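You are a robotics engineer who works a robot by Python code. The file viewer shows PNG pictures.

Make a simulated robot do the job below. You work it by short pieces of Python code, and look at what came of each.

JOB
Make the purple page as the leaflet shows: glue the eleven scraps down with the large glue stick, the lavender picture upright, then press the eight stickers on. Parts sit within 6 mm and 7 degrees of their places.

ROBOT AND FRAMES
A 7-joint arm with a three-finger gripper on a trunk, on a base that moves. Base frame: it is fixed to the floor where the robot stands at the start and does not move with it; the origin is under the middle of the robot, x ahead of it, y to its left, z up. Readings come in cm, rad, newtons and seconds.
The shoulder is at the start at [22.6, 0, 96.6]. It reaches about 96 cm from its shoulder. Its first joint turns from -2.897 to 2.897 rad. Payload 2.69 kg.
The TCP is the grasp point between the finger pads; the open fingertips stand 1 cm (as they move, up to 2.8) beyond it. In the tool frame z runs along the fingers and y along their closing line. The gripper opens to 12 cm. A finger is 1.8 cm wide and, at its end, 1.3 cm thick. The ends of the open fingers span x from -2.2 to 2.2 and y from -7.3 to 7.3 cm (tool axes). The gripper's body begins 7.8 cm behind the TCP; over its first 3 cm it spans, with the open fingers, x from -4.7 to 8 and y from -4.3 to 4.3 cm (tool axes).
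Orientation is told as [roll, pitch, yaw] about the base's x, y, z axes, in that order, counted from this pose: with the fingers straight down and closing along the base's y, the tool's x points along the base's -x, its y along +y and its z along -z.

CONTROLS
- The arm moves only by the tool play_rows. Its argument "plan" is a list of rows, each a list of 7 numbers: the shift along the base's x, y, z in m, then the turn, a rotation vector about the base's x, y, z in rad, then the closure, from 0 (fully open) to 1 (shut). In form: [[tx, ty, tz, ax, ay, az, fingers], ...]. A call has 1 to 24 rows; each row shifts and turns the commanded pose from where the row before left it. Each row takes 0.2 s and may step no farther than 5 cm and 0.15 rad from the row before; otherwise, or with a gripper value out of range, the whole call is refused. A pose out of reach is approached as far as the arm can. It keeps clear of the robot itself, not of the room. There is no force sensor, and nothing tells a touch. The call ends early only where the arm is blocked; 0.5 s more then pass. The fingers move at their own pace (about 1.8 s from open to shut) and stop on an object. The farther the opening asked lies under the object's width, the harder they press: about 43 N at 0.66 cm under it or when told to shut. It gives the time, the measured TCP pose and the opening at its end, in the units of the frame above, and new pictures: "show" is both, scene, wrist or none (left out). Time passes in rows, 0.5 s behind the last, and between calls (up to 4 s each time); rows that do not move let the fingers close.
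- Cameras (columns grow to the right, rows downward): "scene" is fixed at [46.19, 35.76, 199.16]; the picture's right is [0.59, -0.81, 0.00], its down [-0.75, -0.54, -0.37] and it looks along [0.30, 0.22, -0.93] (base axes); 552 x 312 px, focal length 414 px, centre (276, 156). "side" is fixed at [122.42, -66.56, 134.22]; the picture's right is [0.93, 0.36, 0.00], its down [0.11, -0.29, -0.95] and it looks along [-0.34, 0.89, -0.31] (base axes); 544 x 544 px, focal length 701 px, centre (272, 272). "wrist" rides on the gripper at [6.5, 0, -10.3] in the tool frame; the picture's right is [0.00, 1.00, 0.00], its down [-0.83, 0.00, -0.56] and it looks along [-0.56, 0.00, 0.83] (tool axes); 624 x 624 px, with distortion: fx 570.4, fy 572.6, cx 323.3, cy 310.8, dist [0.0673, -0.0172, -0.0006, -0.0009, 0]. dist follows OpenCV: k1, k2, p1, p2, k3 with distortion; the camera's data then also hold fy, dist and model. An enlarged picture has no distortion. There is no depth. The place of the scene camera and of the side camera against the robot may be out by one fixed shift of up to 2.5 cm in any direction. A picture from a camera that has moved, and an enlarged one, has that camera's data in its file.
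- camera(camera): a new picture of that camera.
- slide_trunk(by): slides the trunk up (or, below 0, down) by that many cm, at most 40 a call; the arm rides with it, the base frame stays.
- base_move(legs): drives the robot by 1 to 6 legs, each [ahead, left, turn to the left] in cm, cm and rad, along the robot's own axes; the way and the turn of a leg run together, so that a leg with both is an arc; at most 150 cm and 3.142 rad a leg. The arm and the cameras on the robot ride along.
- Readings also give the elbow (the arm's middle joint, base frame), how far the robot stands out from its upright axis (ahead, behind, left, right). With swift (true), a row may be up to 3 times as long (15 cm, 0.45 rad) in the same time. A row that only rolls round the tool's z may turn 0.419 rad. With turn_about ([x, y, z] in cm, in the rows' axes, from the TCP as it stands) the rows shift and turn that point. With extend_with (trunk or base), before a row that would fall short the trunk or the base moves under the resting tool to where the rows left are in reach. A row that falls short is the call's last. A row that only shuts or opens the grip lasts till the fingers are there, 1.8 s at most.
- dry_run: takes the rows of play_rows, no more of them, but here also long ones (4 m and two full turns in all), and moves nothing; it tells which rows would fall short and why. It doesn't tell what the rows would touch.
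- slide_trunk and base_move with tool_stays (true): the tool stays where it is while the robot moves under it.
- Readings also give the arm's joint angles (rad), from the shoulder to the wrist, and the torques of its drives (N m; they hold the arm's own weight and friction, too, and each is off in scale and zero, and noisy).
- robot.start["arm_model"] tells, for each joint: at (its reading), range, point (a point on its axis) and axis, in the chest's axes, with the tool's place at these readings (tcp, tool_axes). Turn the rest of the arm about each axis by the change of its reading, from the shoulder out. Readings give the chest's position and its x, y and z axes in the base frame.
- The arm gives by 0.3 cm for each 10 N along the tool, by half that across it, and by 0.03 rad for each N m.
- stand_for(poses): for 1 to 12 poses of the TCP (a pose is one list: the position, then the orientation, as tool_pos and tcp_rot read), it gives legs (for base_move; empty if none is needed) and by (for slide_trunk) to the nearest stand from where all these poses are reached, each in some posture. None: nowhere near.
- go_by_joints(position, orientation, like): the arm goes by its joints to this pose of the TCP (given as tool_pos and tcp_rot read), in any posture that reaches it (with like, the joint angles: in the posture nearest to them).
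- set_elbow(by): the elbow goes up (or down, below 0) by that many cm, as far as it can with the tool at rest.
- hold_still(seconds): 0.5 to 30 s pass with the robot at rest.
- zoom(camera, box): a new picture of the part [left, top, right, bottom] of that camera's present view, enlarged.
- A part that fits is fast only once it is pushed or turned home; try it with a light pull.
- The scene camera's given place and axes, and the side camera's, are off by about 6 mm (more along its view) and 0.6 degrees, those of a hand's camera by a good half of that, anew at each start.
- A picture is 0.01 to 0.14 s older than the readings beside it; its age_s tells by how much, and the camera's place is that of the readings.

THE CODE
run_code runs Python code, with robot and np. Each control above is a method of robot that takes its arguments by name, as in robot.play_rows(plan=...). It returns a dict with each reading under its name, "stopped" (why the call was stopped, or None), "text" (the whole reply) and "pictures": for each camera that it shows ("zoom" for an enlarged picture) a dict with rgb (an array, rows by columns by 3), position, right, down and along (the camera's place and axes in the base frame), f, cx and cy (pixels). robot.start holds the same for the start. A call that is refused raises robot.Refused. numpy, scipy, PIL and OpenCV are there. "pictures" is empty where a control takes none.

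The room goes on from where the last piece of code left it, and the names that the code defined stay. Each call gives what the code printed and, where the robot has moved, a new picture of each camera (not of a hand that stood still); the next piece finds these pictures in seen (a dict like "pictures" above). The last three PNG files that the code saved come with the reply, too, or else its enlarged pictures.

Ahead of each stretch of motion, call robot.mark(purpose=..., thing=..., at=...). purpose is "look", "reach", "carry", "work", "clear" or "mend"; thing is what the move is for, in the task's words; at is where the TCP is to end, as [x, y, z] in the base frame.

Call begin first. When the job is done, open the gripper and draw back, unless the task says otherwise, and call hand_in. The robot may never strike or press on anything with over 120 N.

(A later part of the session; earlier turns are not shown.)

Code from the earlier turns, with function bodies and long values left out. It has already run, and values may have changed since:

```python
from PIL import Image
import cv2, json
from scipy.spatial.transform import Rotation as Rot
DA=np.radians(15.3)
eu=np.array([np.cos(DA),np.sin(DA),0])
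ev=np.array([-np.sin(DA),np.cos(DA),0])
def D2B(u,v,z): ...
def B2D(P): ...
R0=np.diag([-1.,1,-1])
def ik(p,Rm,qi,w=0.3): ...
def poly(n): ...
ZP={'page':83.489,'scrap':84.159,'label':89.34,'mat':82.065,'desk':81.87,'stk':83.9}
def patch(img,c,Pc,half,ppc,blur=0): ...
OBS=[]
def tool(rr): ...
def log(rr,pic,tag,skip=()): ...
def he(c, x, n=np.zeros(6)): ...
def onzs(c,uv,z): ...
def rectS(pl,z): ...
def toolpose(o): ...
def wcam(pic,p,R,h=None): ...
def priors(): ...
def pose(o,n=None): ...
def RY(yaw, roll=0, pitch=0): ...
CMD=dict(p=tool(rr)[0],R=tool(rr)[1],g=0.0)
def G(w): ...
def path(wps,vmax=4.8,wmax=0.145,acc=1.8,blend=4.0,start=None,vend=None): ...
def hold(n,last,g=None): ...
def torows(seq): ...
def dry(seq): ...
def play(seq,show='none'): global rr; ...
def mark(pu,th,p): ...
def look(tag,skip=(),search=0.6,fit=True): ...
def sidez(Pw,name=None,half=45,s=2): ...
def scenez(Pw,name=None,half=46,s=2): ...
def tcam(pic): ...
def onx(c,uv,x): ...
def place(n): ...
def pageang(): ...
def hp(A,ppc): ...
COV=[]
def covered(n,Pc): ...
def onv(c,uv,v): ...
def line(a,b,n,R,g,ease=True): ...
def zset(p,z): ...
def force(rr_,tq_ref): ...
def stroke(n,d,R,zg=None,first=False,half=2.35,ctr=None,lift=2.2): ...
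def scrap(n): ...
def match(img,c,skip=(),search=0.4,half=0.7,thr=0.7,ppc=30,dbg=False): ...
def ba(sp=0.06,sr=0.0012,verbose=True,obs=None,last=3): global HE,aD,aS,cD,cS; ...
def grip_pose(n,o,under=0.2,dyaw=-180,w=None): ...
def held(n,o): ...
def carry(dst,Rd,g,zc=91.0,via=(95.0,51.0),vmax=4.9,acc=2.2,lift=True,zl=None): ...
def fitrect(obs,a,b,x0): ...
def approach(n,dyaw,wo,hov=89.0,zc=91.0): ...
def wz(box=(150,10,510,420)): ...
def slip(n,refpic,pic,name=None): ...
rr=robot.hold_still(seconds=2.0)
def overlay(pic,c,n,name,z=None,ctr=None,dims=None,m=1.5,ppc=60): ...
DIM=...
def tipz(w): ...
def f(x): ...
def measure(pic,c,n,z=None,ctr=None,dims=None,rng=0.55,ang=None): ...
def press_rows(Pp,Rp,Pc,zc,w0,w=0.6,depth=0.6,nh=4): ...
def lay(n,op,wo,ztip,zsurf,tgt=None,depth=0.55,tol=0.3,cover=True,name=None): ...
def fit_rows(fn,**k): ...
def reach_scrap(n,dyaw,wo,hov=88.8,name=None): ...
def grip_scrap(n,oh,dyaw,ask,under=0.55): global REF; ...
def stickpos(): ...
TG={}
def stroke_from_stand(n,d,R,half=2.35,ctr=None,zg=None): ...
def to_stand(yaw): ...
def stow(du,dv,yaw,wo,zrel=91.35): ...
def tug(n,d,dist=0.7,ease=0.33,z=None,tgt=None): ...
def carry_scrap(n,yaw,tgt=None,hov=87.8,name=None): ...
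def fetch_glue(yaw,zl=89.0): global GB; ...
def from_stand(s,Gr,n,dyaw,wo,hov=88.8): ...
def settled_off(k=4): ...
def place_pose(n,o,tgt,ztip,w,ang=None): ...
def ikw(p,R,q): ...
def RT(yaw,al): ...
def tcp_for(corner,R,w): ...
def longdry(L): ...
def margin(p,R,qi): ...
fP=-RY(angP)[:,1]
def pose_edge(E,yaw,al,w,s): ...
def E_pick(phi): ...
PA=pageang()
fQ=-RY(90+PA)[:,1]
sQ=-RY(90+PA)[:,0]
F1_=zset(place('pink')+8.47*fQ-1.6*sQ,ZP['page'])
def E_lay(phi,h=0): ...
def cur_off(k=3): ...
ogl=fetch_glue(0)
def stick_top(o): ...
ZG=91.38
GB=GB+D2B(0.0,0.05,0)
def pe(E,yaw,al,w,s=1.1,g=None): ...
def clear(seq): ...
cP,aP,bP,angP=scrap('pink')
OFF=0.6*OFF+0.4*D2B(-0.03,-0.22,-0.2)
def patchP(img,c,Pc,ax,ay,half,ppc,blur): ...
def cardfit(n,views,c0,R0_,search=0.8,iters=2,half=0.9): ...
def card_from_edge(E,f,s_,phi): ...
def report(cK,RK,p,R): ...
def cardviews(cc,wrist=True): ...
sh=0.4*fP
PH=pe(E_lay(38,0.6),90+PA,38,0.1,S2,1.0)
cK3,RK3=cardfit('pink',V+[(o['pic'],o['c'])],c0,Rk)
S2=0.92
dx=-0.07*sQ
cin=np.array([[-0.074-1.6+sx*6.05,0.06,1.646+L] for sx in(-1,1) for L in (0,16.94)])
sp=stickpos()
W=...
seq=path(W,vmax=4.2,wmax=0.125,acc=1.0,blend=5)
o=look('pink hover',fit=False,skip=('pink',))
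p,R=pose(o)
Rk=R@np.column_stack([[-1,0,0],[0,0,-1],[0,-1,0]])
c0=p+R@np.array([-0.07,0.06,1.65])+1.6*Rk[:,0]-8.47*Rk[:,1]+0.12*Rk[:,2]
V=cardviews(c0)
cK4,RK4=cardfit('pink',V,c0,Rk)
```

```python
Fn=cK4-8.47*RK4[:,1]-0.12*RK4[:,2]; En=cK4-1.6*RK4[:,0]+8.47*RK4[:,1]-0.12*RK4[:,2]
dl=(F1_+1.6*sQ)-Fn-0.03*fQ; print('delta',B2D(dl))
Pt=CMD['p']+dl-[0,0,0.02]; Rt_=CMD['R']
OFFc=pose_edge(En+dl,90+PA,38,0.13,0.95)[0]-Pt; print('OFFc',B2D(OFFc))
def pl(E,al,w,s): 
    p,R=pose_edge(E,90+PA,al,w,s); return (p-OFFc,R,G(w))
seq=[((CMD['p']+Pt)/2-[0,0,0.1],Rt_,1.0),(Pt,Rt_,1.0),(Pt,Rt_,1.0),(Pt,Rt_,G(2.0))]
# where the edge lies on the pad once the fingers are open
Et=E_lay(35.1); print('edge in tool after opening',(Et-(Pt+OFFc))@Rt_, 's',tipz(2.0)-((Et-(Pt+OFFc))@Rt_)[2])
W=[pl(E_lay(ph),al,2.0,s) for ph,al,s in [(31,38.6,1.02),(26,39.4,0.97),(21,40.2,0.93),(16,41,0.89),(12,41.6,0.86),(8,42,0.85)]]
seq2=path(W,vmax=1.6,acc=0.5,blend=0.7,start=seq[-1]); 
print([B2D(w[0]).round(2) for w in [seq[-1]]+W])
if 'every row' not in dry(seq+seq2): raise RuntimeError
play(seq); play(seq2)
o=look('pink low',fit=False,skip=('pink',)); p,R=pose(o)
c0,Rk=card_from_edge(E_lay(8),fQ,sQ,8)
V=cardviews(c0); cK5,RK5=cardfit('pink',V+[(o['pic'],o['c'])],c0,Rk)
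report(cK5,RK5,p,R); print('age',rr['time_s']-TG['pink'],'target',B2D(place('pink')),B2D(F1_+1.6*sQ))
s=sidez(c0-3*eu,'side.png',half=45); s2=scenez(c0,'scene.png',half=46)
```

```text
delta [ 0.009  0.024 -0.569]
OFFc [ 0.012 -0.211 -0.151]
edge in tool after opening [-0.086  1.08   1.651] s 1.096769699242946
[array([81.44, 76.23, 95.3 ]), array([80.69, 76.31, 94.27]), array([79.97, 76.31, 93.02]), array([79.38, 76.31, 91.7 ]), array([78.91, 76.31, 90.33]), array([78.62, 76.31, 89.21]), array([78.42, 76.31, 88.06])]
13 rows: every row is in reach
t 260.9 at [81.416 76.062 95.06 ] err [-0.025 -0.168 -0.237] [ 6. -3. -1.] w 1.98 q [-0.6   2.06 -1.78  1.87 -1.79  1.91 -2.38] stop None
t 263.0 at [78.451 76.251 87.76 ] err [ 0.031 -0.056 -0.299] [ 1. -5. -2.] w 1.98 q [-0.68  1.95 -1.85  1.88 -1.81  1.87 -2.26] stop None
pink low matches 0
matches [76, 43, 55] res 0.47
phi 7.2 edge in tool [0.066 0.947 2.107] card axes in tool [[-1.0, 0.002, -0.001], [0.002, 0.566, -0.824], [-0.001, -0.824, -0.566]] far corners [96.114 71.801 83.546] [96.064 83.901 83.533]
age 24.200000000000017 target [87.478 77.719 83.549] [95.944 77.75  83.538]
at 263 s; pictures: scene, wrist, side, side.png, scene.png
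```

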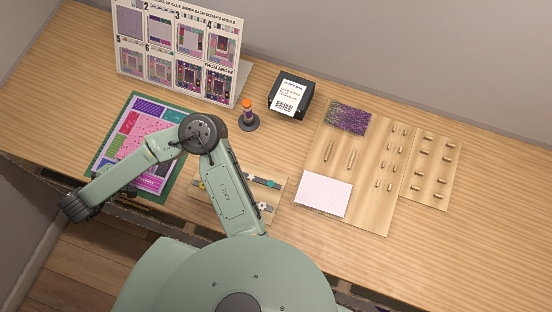

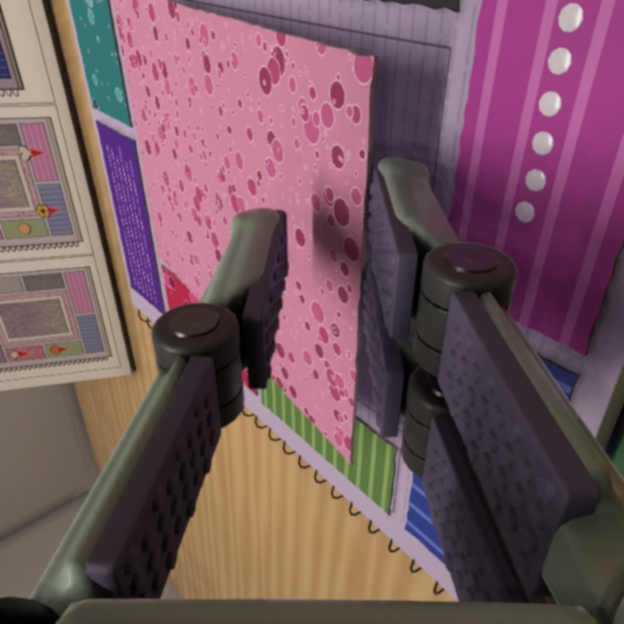

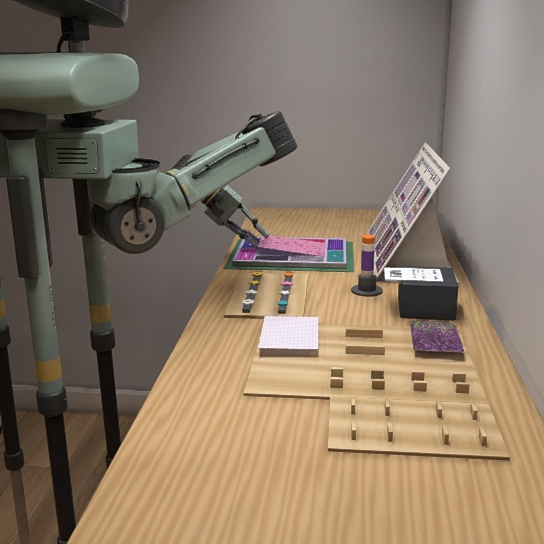

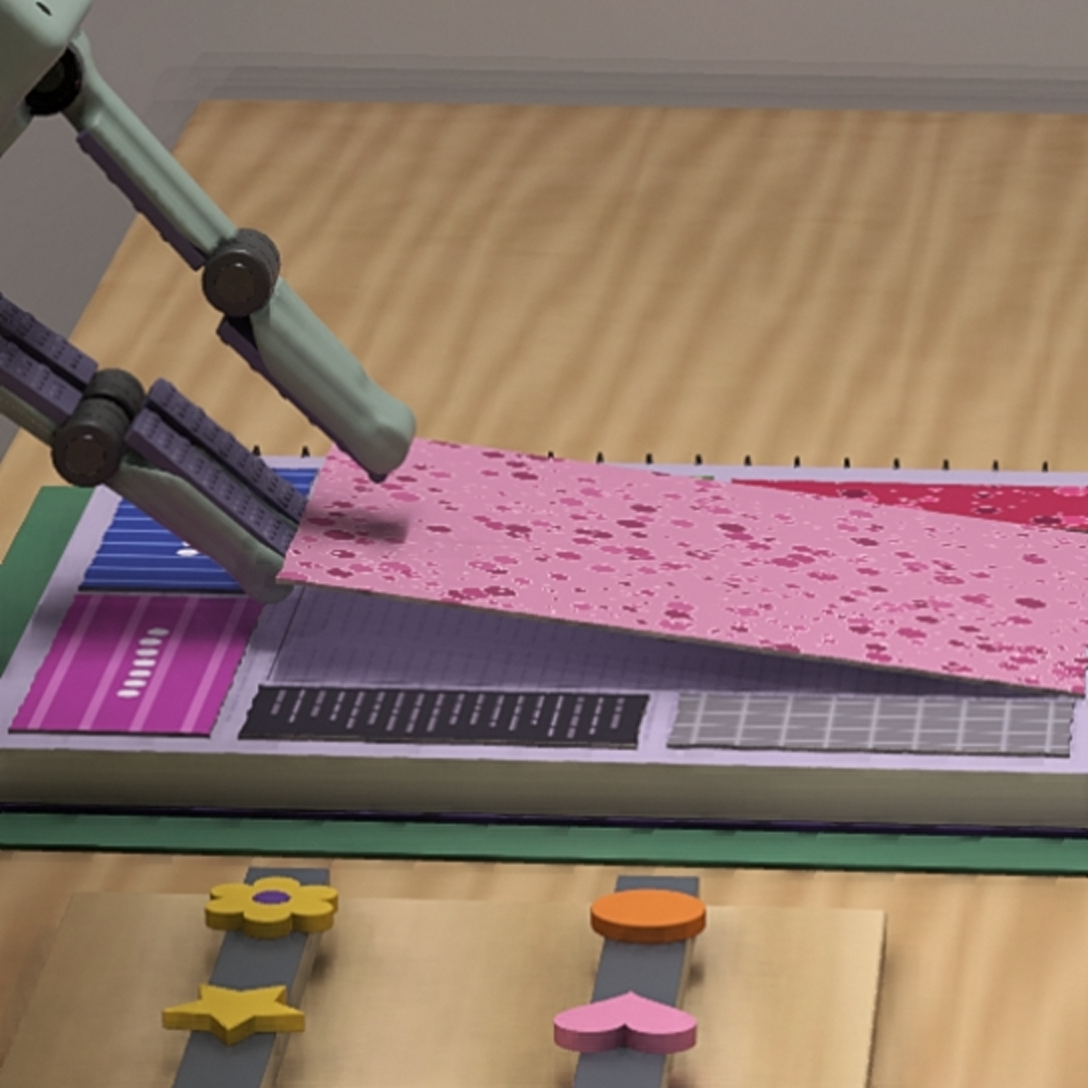

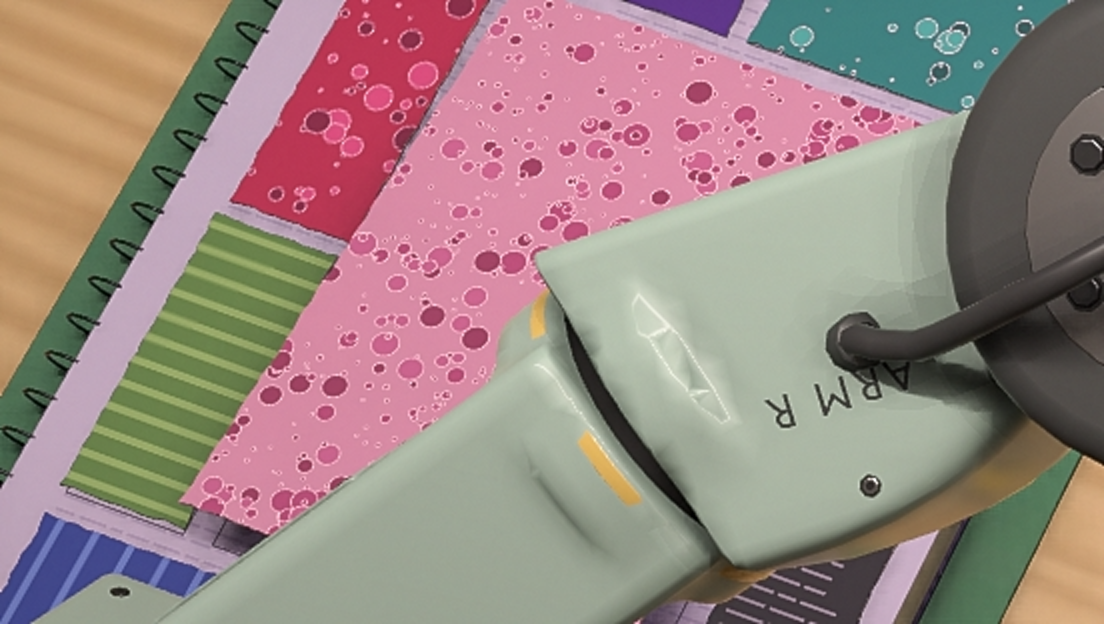

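```python
P0=CMD['p'].copy(); R_=CMD['R']; g=CMD['g']
seq=[(P0-0.12*fQ-[0,0,0.28]-0.04*sQ,R_,g),(P0-0.4*fQ-[0,0,0.45]-0.07*sQ,R_,g),(P0-0.85*fQ-[0,0,0.45]-0.07*sQ,R_,g),(P0-1.35*fQ-[0,0,0.42]-0.07*sQ,R_,g),(P0-1.8*fQ-[0,0,0.3]-0.07*sQ,R_,g)]
if 'every row' not in dry(seq): raise RuntimeError
mark('clear','pink scrap',seq[-1][0]); play(seq)
COV.append((B2D(place('pink')),DIM['pink'][0]/2,DIM['pink'][1]/2))
o=look('pink down',fit=False,skip=('pink',)); p,R=pose(o)
c0,Rk=card_from_edge(E_lay(0),fQ,sQ,0)
V=cardviews(c0); cK6,RK6=cardfit('pink',V+[(o['pic'],o['c'])],c0,Rk)
report(cK6,RK6,p,R); print('age',rr['time_s']-TG['pink'],'centre',B2D(cK6),'target',B2D(place('pink')))
s=sidez(c0,'side.png',half=48); s2=scenez(c0,'scene.png',half=60)
```

```text
5 rows: every row is in reach
t 264.3 at [76.464 76.111 87.51 ] err [-0.157 -0.121 -0.249] [ 3. -5.  0.] w 1.98 q [-0.71  1.94 -1.85  1.88 -1.79  1.89 -2.22] stop None
pink down matches 0
matches [83, 42, 61] res 0.58
phi 0.0 edge in tool [-0.032  1.101  4.785] card axes in tool [[-1.0, 0.007, -0.001], [0.005, 0.665, -0.747], [-0.004, -0.747, -0.665]] far corners [96.285 71.904 83.502] [96.172 84.004 83.506]
age 25.50000000000003 centre [87.759 77.875 83.629] target [87.478 77.719 83.549]
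at 264 s; pictures: scene, wrist, side, side.png, scene.png
```

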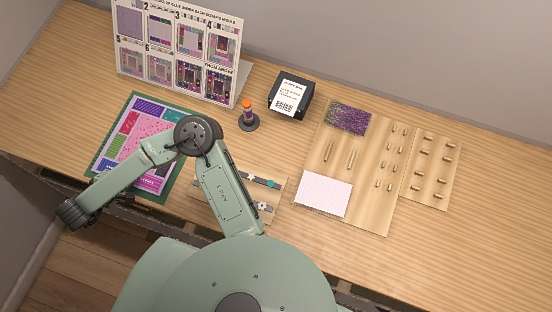

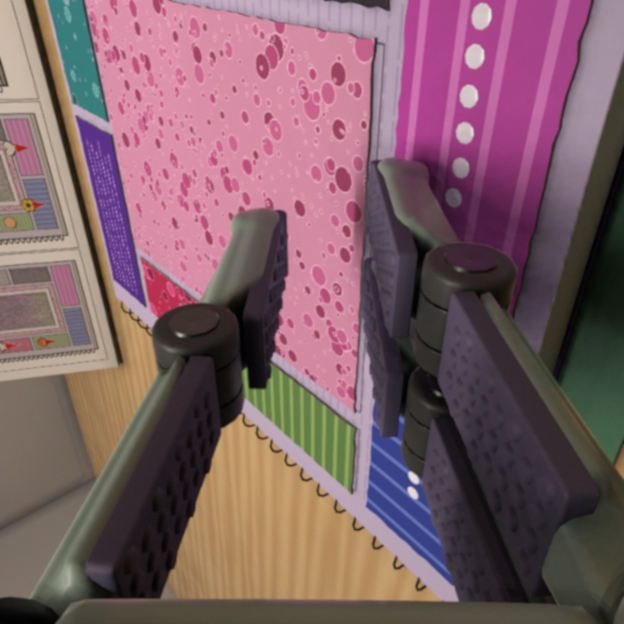

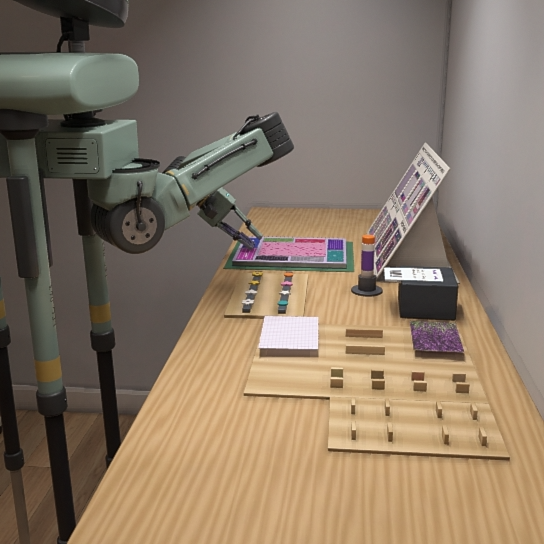

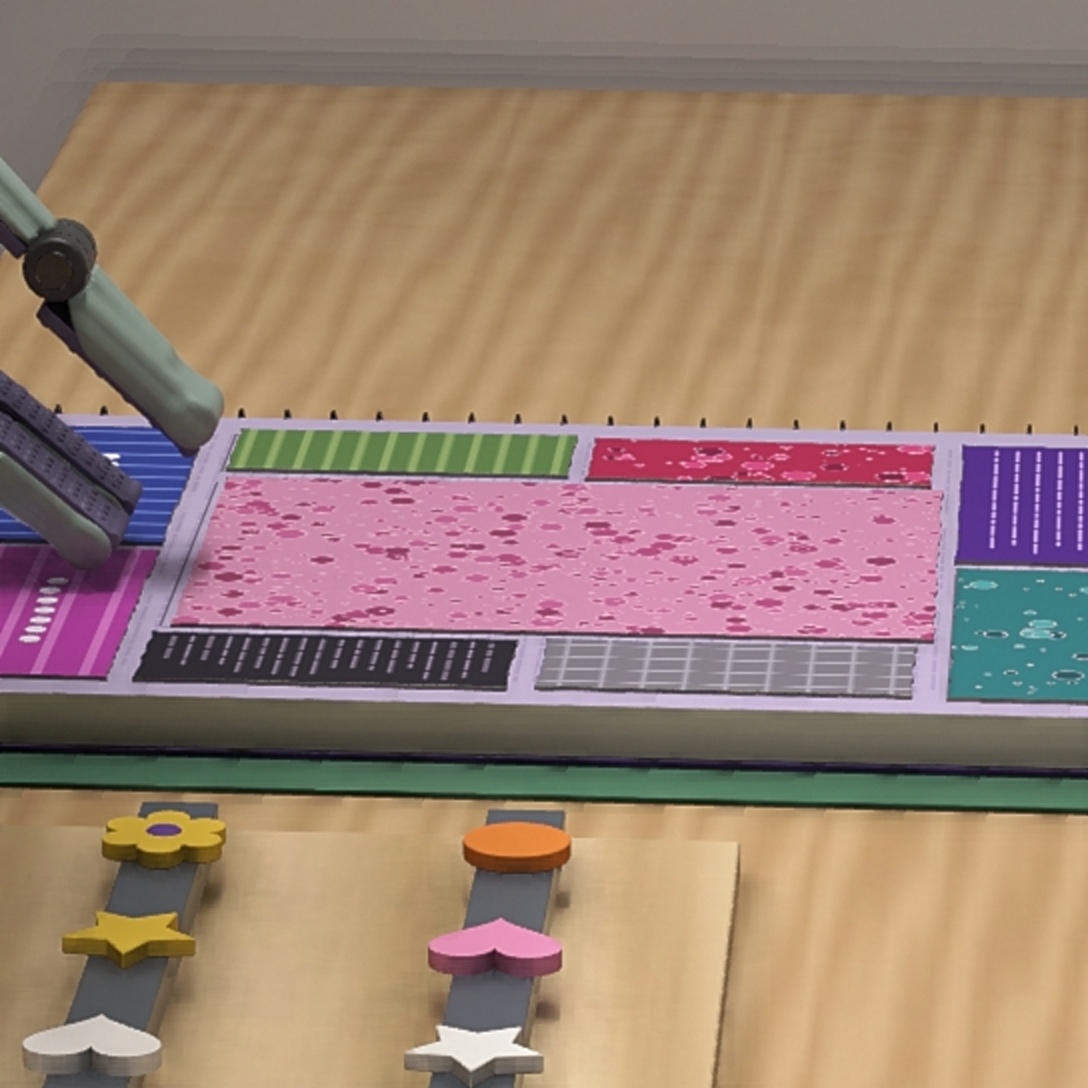

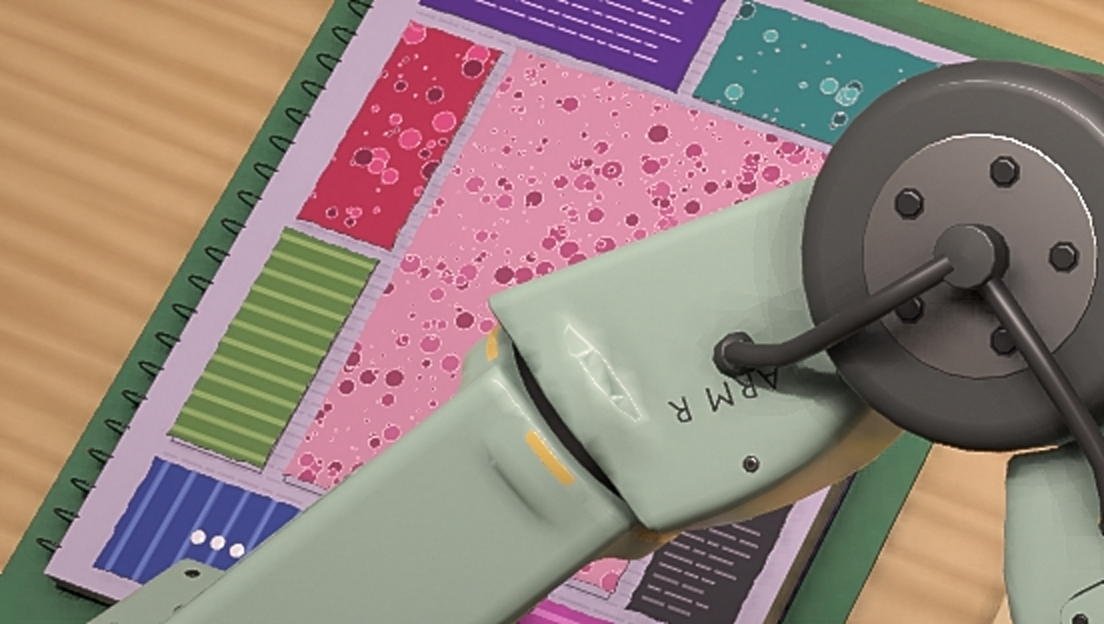

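```python
cK7,RK7=cardfit('pink',V,c0,Rk); print(B2D(cK7-place('pink')),np.degrees(np.arctan2(RK7[1,0],RK7[0,0])-DA)-90)
def yawof(R): return np.degrees(Rot.from_matrix(R@R0.T).as_euler('xyz')[2]-DA)
for o_ in OBS:
    if any(k in o_['tag'] for k in('stick','stand','stroke','glue')) and 'cmd' in o_: print(o_['tag'],B2D(o_['cmd'][0]).round(2),'yaw %.0f'%yawof(o_['cmd'][1]),B2D(pose(o_)[0]-o_['cmd'][0]).round(2))
print(ZG,B2D(GB))
```

```text
matches [83, 41] res 0.22
[0.294 0.049 0.119] 0.4962563492169494
over glue [106.01  51.21  99.  ] yaw -0 [-0.    0.    0.06]
glue over teal [98.64 70.02 94.3 ] yaw -0 [-0.14  0.02  0.15]
stroke teal [98.73 74.65 91.25] yaw -0 [-0.06 -0.27  0.57]
stroke purple [98.74 85.53 91.38] yaw -0 [-0.11 -0.27  0.41]
stroke blue [76.36 80.48 91.38] yaw -0 [-0.19  0.01  0.41]
stroke magenta [76.37 69.9  91.38] yaw -0 [-0.11  0.04  0.41]
over stand [105.99  51.2   95.3 ] yaw -0 [ 0.   -0.02  0.05]
stick gripped [106.12  51.37  91.3 ] yaw -90 [ 0.07 -0.06 -0.17]
restroke blue [76.26 80.17 91.22] yaw -90 [-0.15 -0.02  0.29]
over stand [106.12  51.37  95.  ] yaw -90 [0.05 0.02 0.04]
stick gripped [106.11  51.44  91.37] yaw -90 [ 0.11 -0.03 -0.12]
over stand [105.96  51.32  95.  ] yaw -90 [ 0.   -0.17 -0.05]
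stick gripped [106.08  51.45  91.41] yaw -0 [-0.08 -0.23 -0.3 ]
over stand [106.08  51.5   95.  ] yaw -0 [-0.08 -0.24 -0.23]
91.38 [106.085  51.497  91.407]
at 264 s; pictures: none, as the robot has not moved
```

```python
off=settled_off(3); print('off',B2D(off))
Pc=place('pink')-off; zs=ZP['page']+0.12; zc=zs+2.71-off[2]; Rv=RY(20); g=G(0.6)
P0=CMD['p']; R_=CMD['R']; rv=Rot.from_matrix(Rv@R_.T).as_rotvec(); Rt=lambda t: Rot.from_rotvec(rv*t).as_matrix()@R_
seq=path([(zset(P0+0.2*(Pc-P0),89.4),Rt(0.2),g),(zset(P0+0.85*(Pc-P0),89.0),Rt(0.85),g),(zset(Pc,zc+0.9),Rv,g)],vmax=4.0,wmax=0.14,acc=1.6,blend=3)
seq+=[(zset(Pc,zc+0.35),Rv,g),(zset(Pc,zc-0.24),Rv,g)]
n0=len(seq); seq+=[(zset(Pc,zc-0.6),Rv,g)]*4
if 'every row' not in dry(seq): raise RuntimeError
for p_,R2,g_ in seq:
    T=p_+np.array([[x,y,2.7] for x in(-2.2,2.2) for y in(-1.7,1.7)])@R2.T; print(B2D(p_).round(1),T[:,2].min().round(2),end=' | ')
mark('work','press the pink scrap down',seq[-1][0]); play(seq)
o=look('pink pressed',fit=False,skip=('pink',)); print('tcp z',pose(o)[0][2],'cmd',CMD['p'][2],'zc',zc, rr['joint torques'])
print('age',rr['time_s']-TG['pink'])
s=sidez(place('pink'),'side.png',half=48)
```

```text
off [-0.008 -0.232 -0.153]
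19 rows: every row is in reach
[76.9 76.3 87.9] 84.84 | [77.5 76.4 88.4] 85.24 | [78.6 76.5 89.1] 85.82 | [79.6 76.7 89.4] 85.96 | [80.6 76.9 89.3] 85.86 | [81.6 77.  89.2] 85.8 | [82.7 77.2 89.2] 85.79 | [83.7 77.4 89.1] 85.81 | [84.7 77.5 89.1] 85.87 | [85.8 77.7 88.9] 85.83 | [86.7 77.8 88.1] 85.29 | [87.3 77.9 87.6] 84.86 | [87.5 78.  87.4] 84.73 | [87.5 78.  86.9] 84.18 | [87.5 78.  86.3] 83.59 | [87.5 78.  85.9] 83.23 | [87.5 78.  85.9] 83.23 | [87.5 78.  85.9] 83.23 | [87.5 78.  85.9] 83.23 | t 268.2 at [87.394 77.827 86.39 ] err [-0.092 -0.123  0.458] [ 2. -3.  1.] w 0.59 q [-0.32  1.69 -1.53  1.51 -1.46  1.62 -1.67] stop None
pink pressed matches 0
tcp z 86.32942496511988 cmd 85.9324053084217 zc 86.5324053084217 [-0.26, 13.2, 4.98, -0.18, 0.08, -0.2, -0.01]
age 29.400000000000006
at 268 s; pictures: scene, wrist, side, side.png
```

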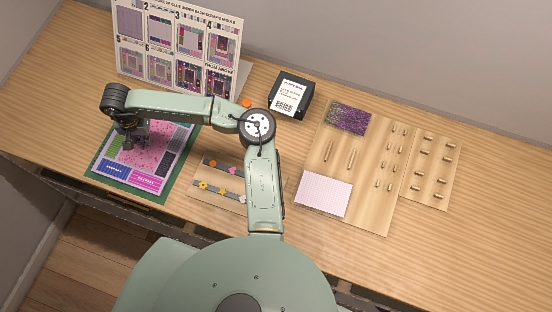

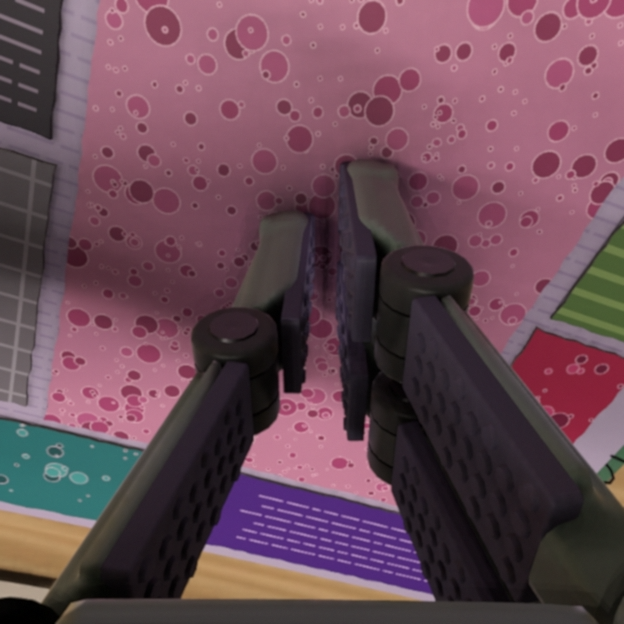

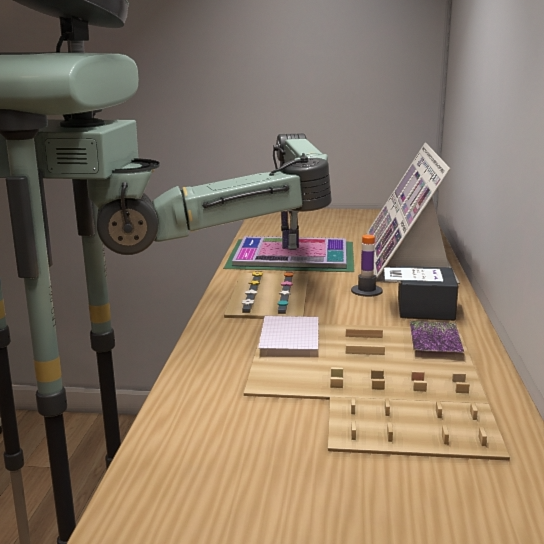

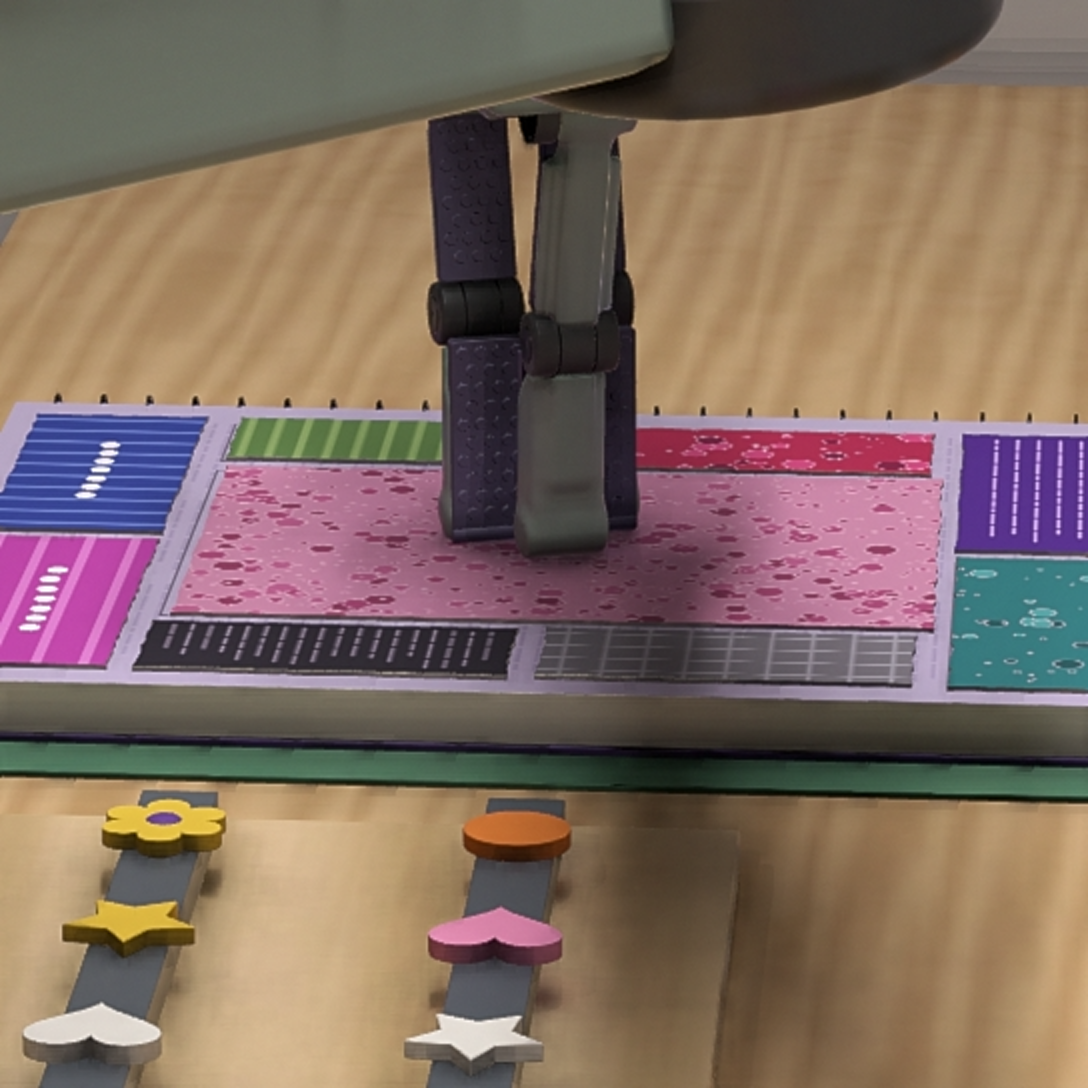

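```python
def flatfit(n,c0,ang=None,wr=None):
    Rk=Rot.from_euler('z',DA+np.radians(90+(PA if ang is None else ang))).as_matrix()
    V=cardviews(c0)+([] if wr is None else [(wr['pic'],wr['c'])]); c,R=cardfit(n,V,c0,Rk)
    print(n,'off',B2D(c-place('pink')).round(2),'deg %.1f'%(np.degrees(np.arctan2(R[1,0],R[0,0])-DA)-90-PA)); return c,R
a_=flatfit('pink',cK7)
o=tug('pink',-eu,dist=0.7)
b_=flatfit('pink',cK7)
```

```text
matches [64, 50] res 0.2
pink off [0.29 0.04 0.12] deg 0.3
t 269.4 at [86.977 77.744 86.36 ] err [ 0.192 -0.206  0.098] [ 3. -5. -1.] w 0.49 q [-0.32  1.7  -1.53  1.52 -1.45  1.62 -1.65] stop None
pink tug matches 0
hand moved [-0.399 -0.076  0.021]
matches [60, 49] res 0.2
pink off [0.29 0.04 0.12] deg 0.3
at 269 s; pictures: scene, wrist, side
```

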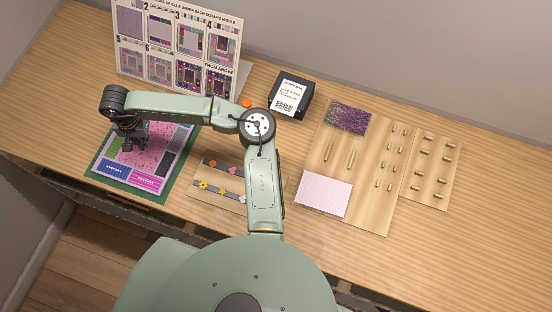

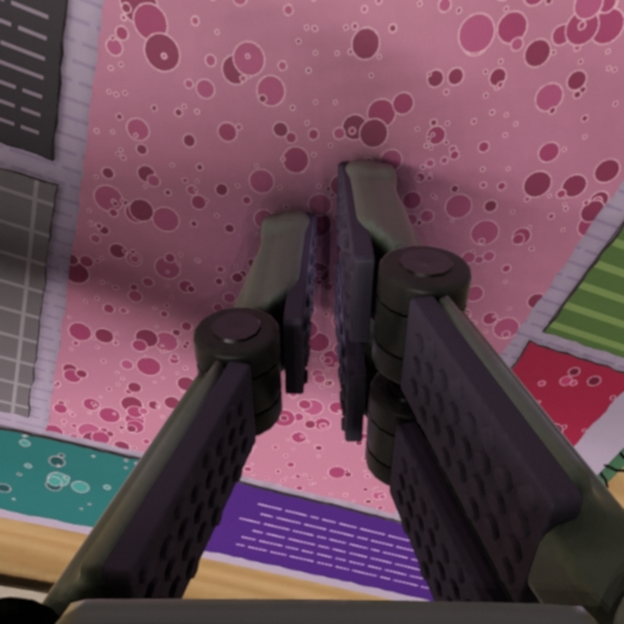

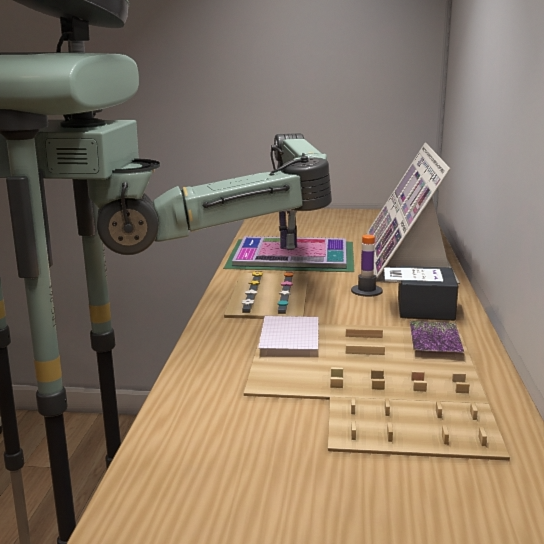

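```python
ogl0=ogl
ogl=fetch_glue(0)
print(B2D(pose(ogl)[0]),B2D(pose(ogl0)[0]))
a=sidez(CMD['p']-[0,0,3],None,half=30)
Image.fromarray(np.hstack([cv2.resize(a['rgb'],(624,624)),ogl['pic']['rgb'],ogl0['pic']['rgb']])).save('g.png')
```

```text
17 rows: every row is in reach
t 274.0 at [106.121  51.275  91.26 ] err [ 0.039 -0.168 -0.146] [-1.  1.  3.] w 2.71 q [ 0.39  1.75 -1.43  1.7  -1.37  1.69 -1.82] stop None
stick w 2.71
stick gripped matches 2
[106.083  51.285  91.22 ] [106.01   51.216  91.107]
at 274 s; pictures: scene, wrist, side, g.png
```

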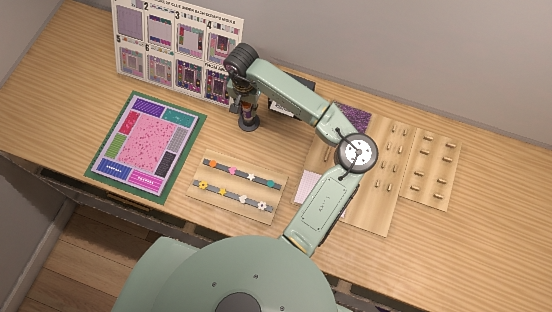

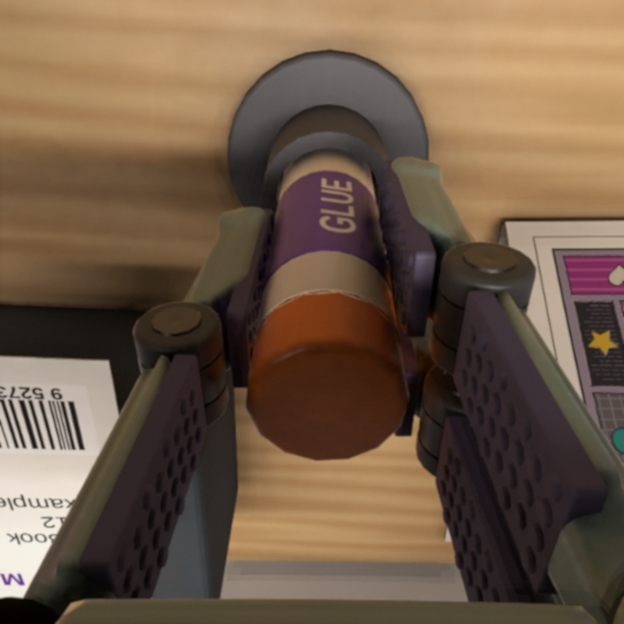

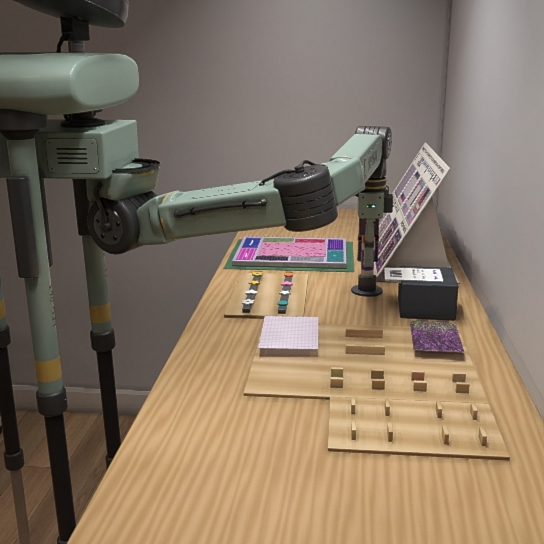

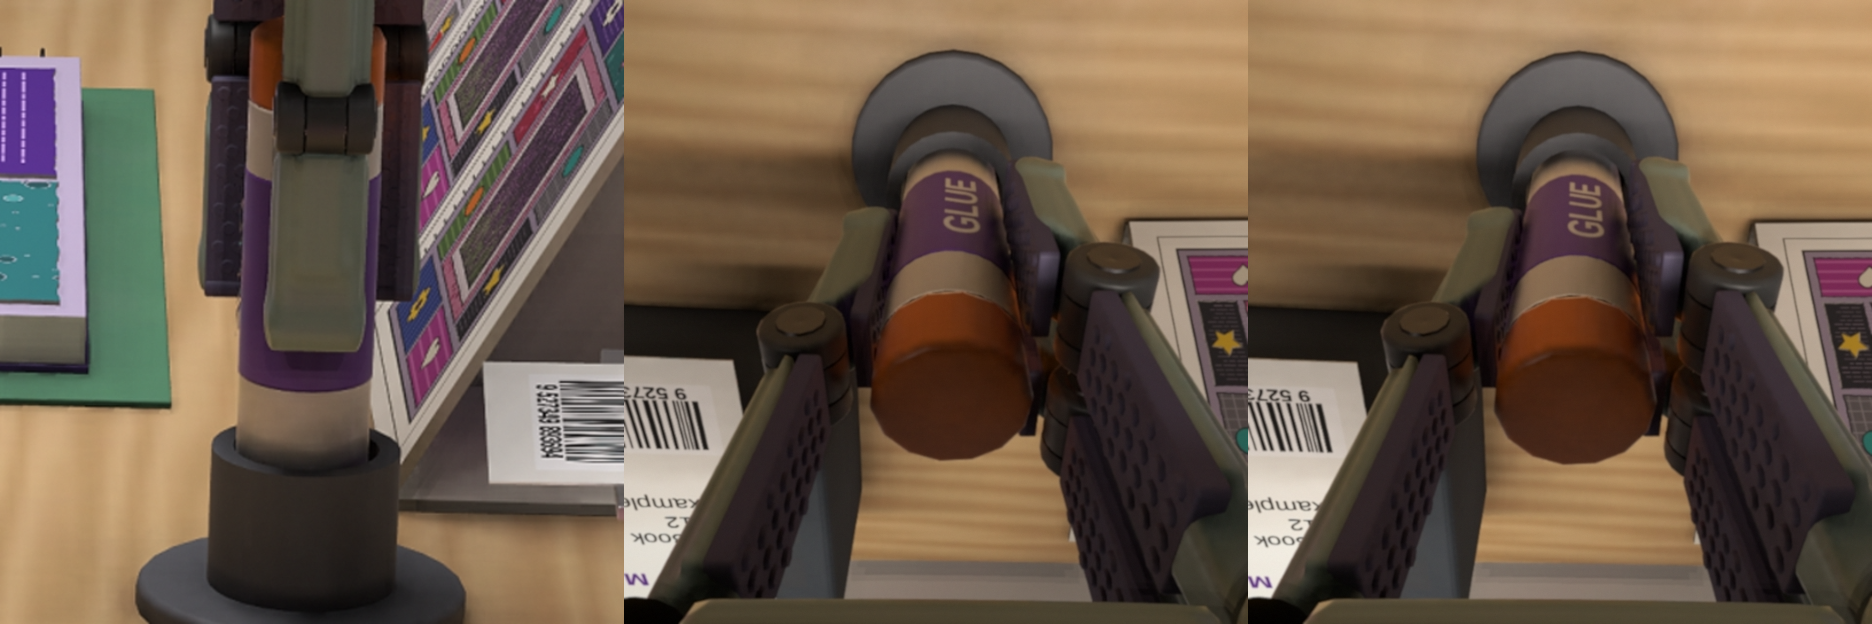

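```python
ctr=place('pink')+0.1*eu-settled_off(3)
seq,B=stroke_from_stand('pink',-ev,RY(0),ctr=ctr,zg=ZG+0.12)
if 'every row' not in dry(seq): raise RuntimeError
mark('work','glue stroke for the white grid scrap',B); tq0=None
play(seq); TG['white']=rr['time_s']-1.6
o=look('stroke white',fit=False); print(B2D(pose(o)[0]-CMD['p']))
o,a,b=to_stand(0)
s=scenez(place('pink'),'scene.png',half=46)
```

```text
19 rows: every row is in reach
t 278.1 at [87.494 75.312 91.75 ] err [-0.09 -0.09  0.25] [7. 1. 2.] w 2.71 q [-0.25  1.82 -1.51  1.57 -1.32  1.62 -1.32] stop None
stroke white matches 0
[-0.192 -0.039  0.28 ]
12 rows: every row is in reach
t 280.9 at [106.003  51.183  94.98 ] err [-0.08 -0.26 -0.02] [-1.  2.  2.] w 2.71 q [ 0.38  1.79 -1.38  1.66 -1.33  1.74 -1.83] stop None
over stand matches 5
tcp [105.998  51.223  94.918] at grip [106.084  51.284  91.22 ]
at 281 s; pictures: scene, wrist, side, stand.png, scene.png
```

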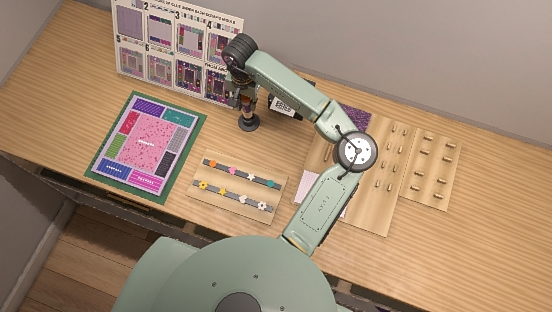

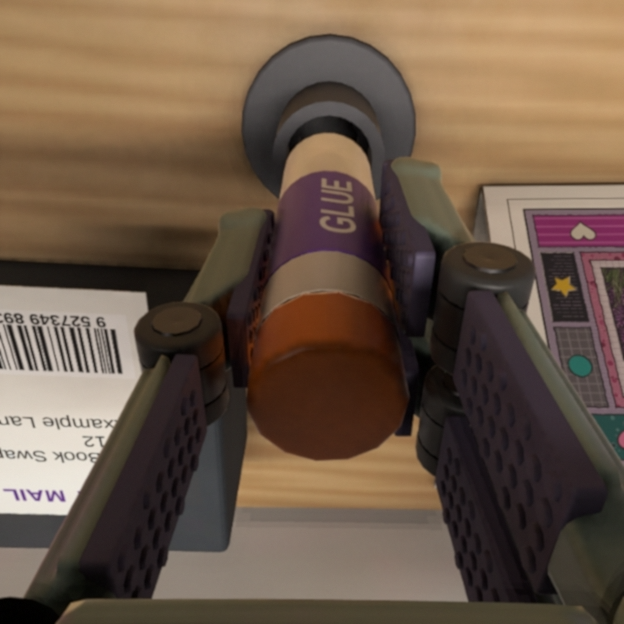

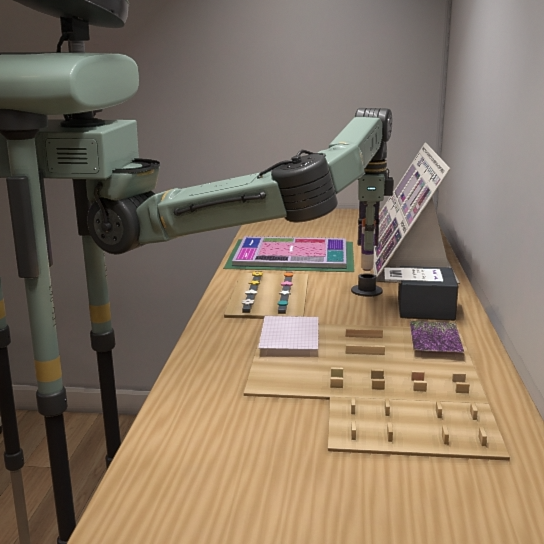

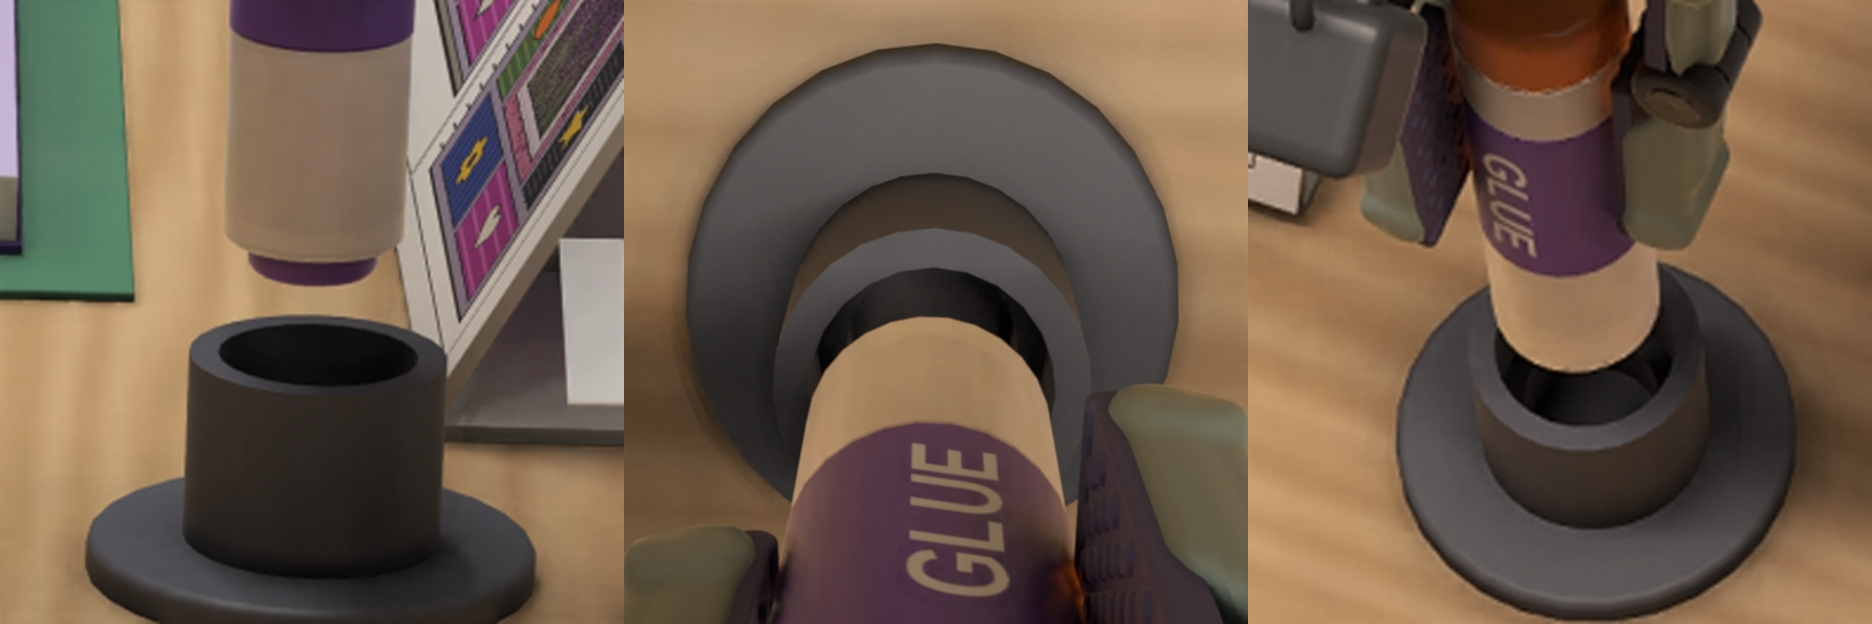

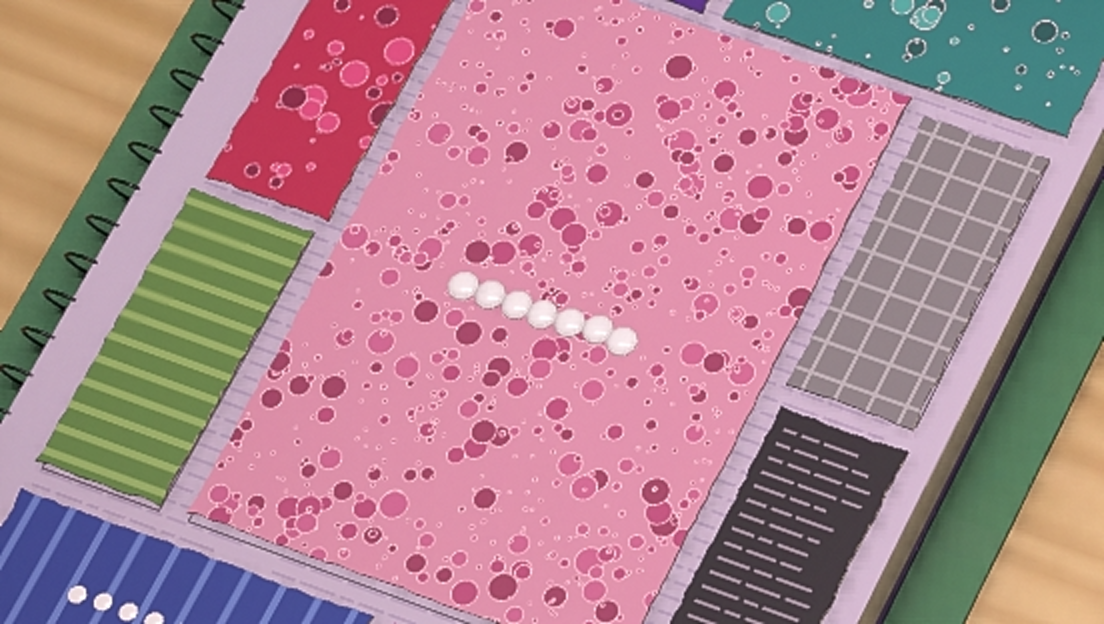

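```python
s,Gr=stow(0.06,0.03,0,5.0,zrel=91.45)
seq,H=from_stand(s,Gr,'white',-90,11.8,hov=88.6)
print(len(seq),B2D(H))
k=next(i for i,x in enumerate(seq) if x[0][2]>98.5)+1
mark('reach','white grid scrap',zset(H,85.3)); play(seq)
oh=look('over white'); print('off',B2D(pose(oh)[0]-CMD['p']))
c,a,b,ang=scrap('white'); print(B2D(c),a,b,ang)
m=measure(oh['pic'],oh['c'],'white',z=ZP['scrap'],ctr=B2D(c),dims=(a,b),ang=ang)
s=sidez(c+[0,0,1],'side.png',half=55); st=sidez(zset(stickpos(),88),None,half=40); print('age',rr['time_s']-TG['white'])
```

```text
t 282.3 at [106.063  51.291  91.17 ] err [-0.079 -0.182 -0.28 ] [-1.  2.  2.] w 2.71 q [ 0.39  1.74 -1.43  1.7  -1.38  1.69 -1.82] stop None
F [ 2.154  0.841 -2.107]
18 rows: every row is in reach
18 [91.086 21.564 86.932]
t 286.8 at [91.034 21.366 86.7  ] err [-0.052 -0.198 -0.232] [-2.  2.  2.] w 11.77 q [ 1.43  1.74 -1.39  2.4  -1.33  1.57 -0.62] stop None
over white matches 46
rms 0.385 HE [ 0.267 -0.079 -0.241] [-1.859 -1.614 12.156] Z [83.552 84.274 89.526 84.037] 0.024
  pink hover 8 [-0.005  0.004  0.036] [ 0.175  0.325 -0.639]
  over stand 5 [ 0.018 -0.02  -0.001] [0.015 0.148 0.345]
  over white 46 [ 0.006  0.013 -0.002] [ 0.53  -0.235  0.412]
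off [-0.096 -0.178 -0.173]
[91.083 21.562 84.274] 10.324727974836115 14.936849141035175 1.8882474652485892
white off: du -0.01 dv -0.03 cm, -0.0 deg (inliers 68/68)
age 10.300000000000011
at 287 s; pictures: scene, wrist, side, side.png
```

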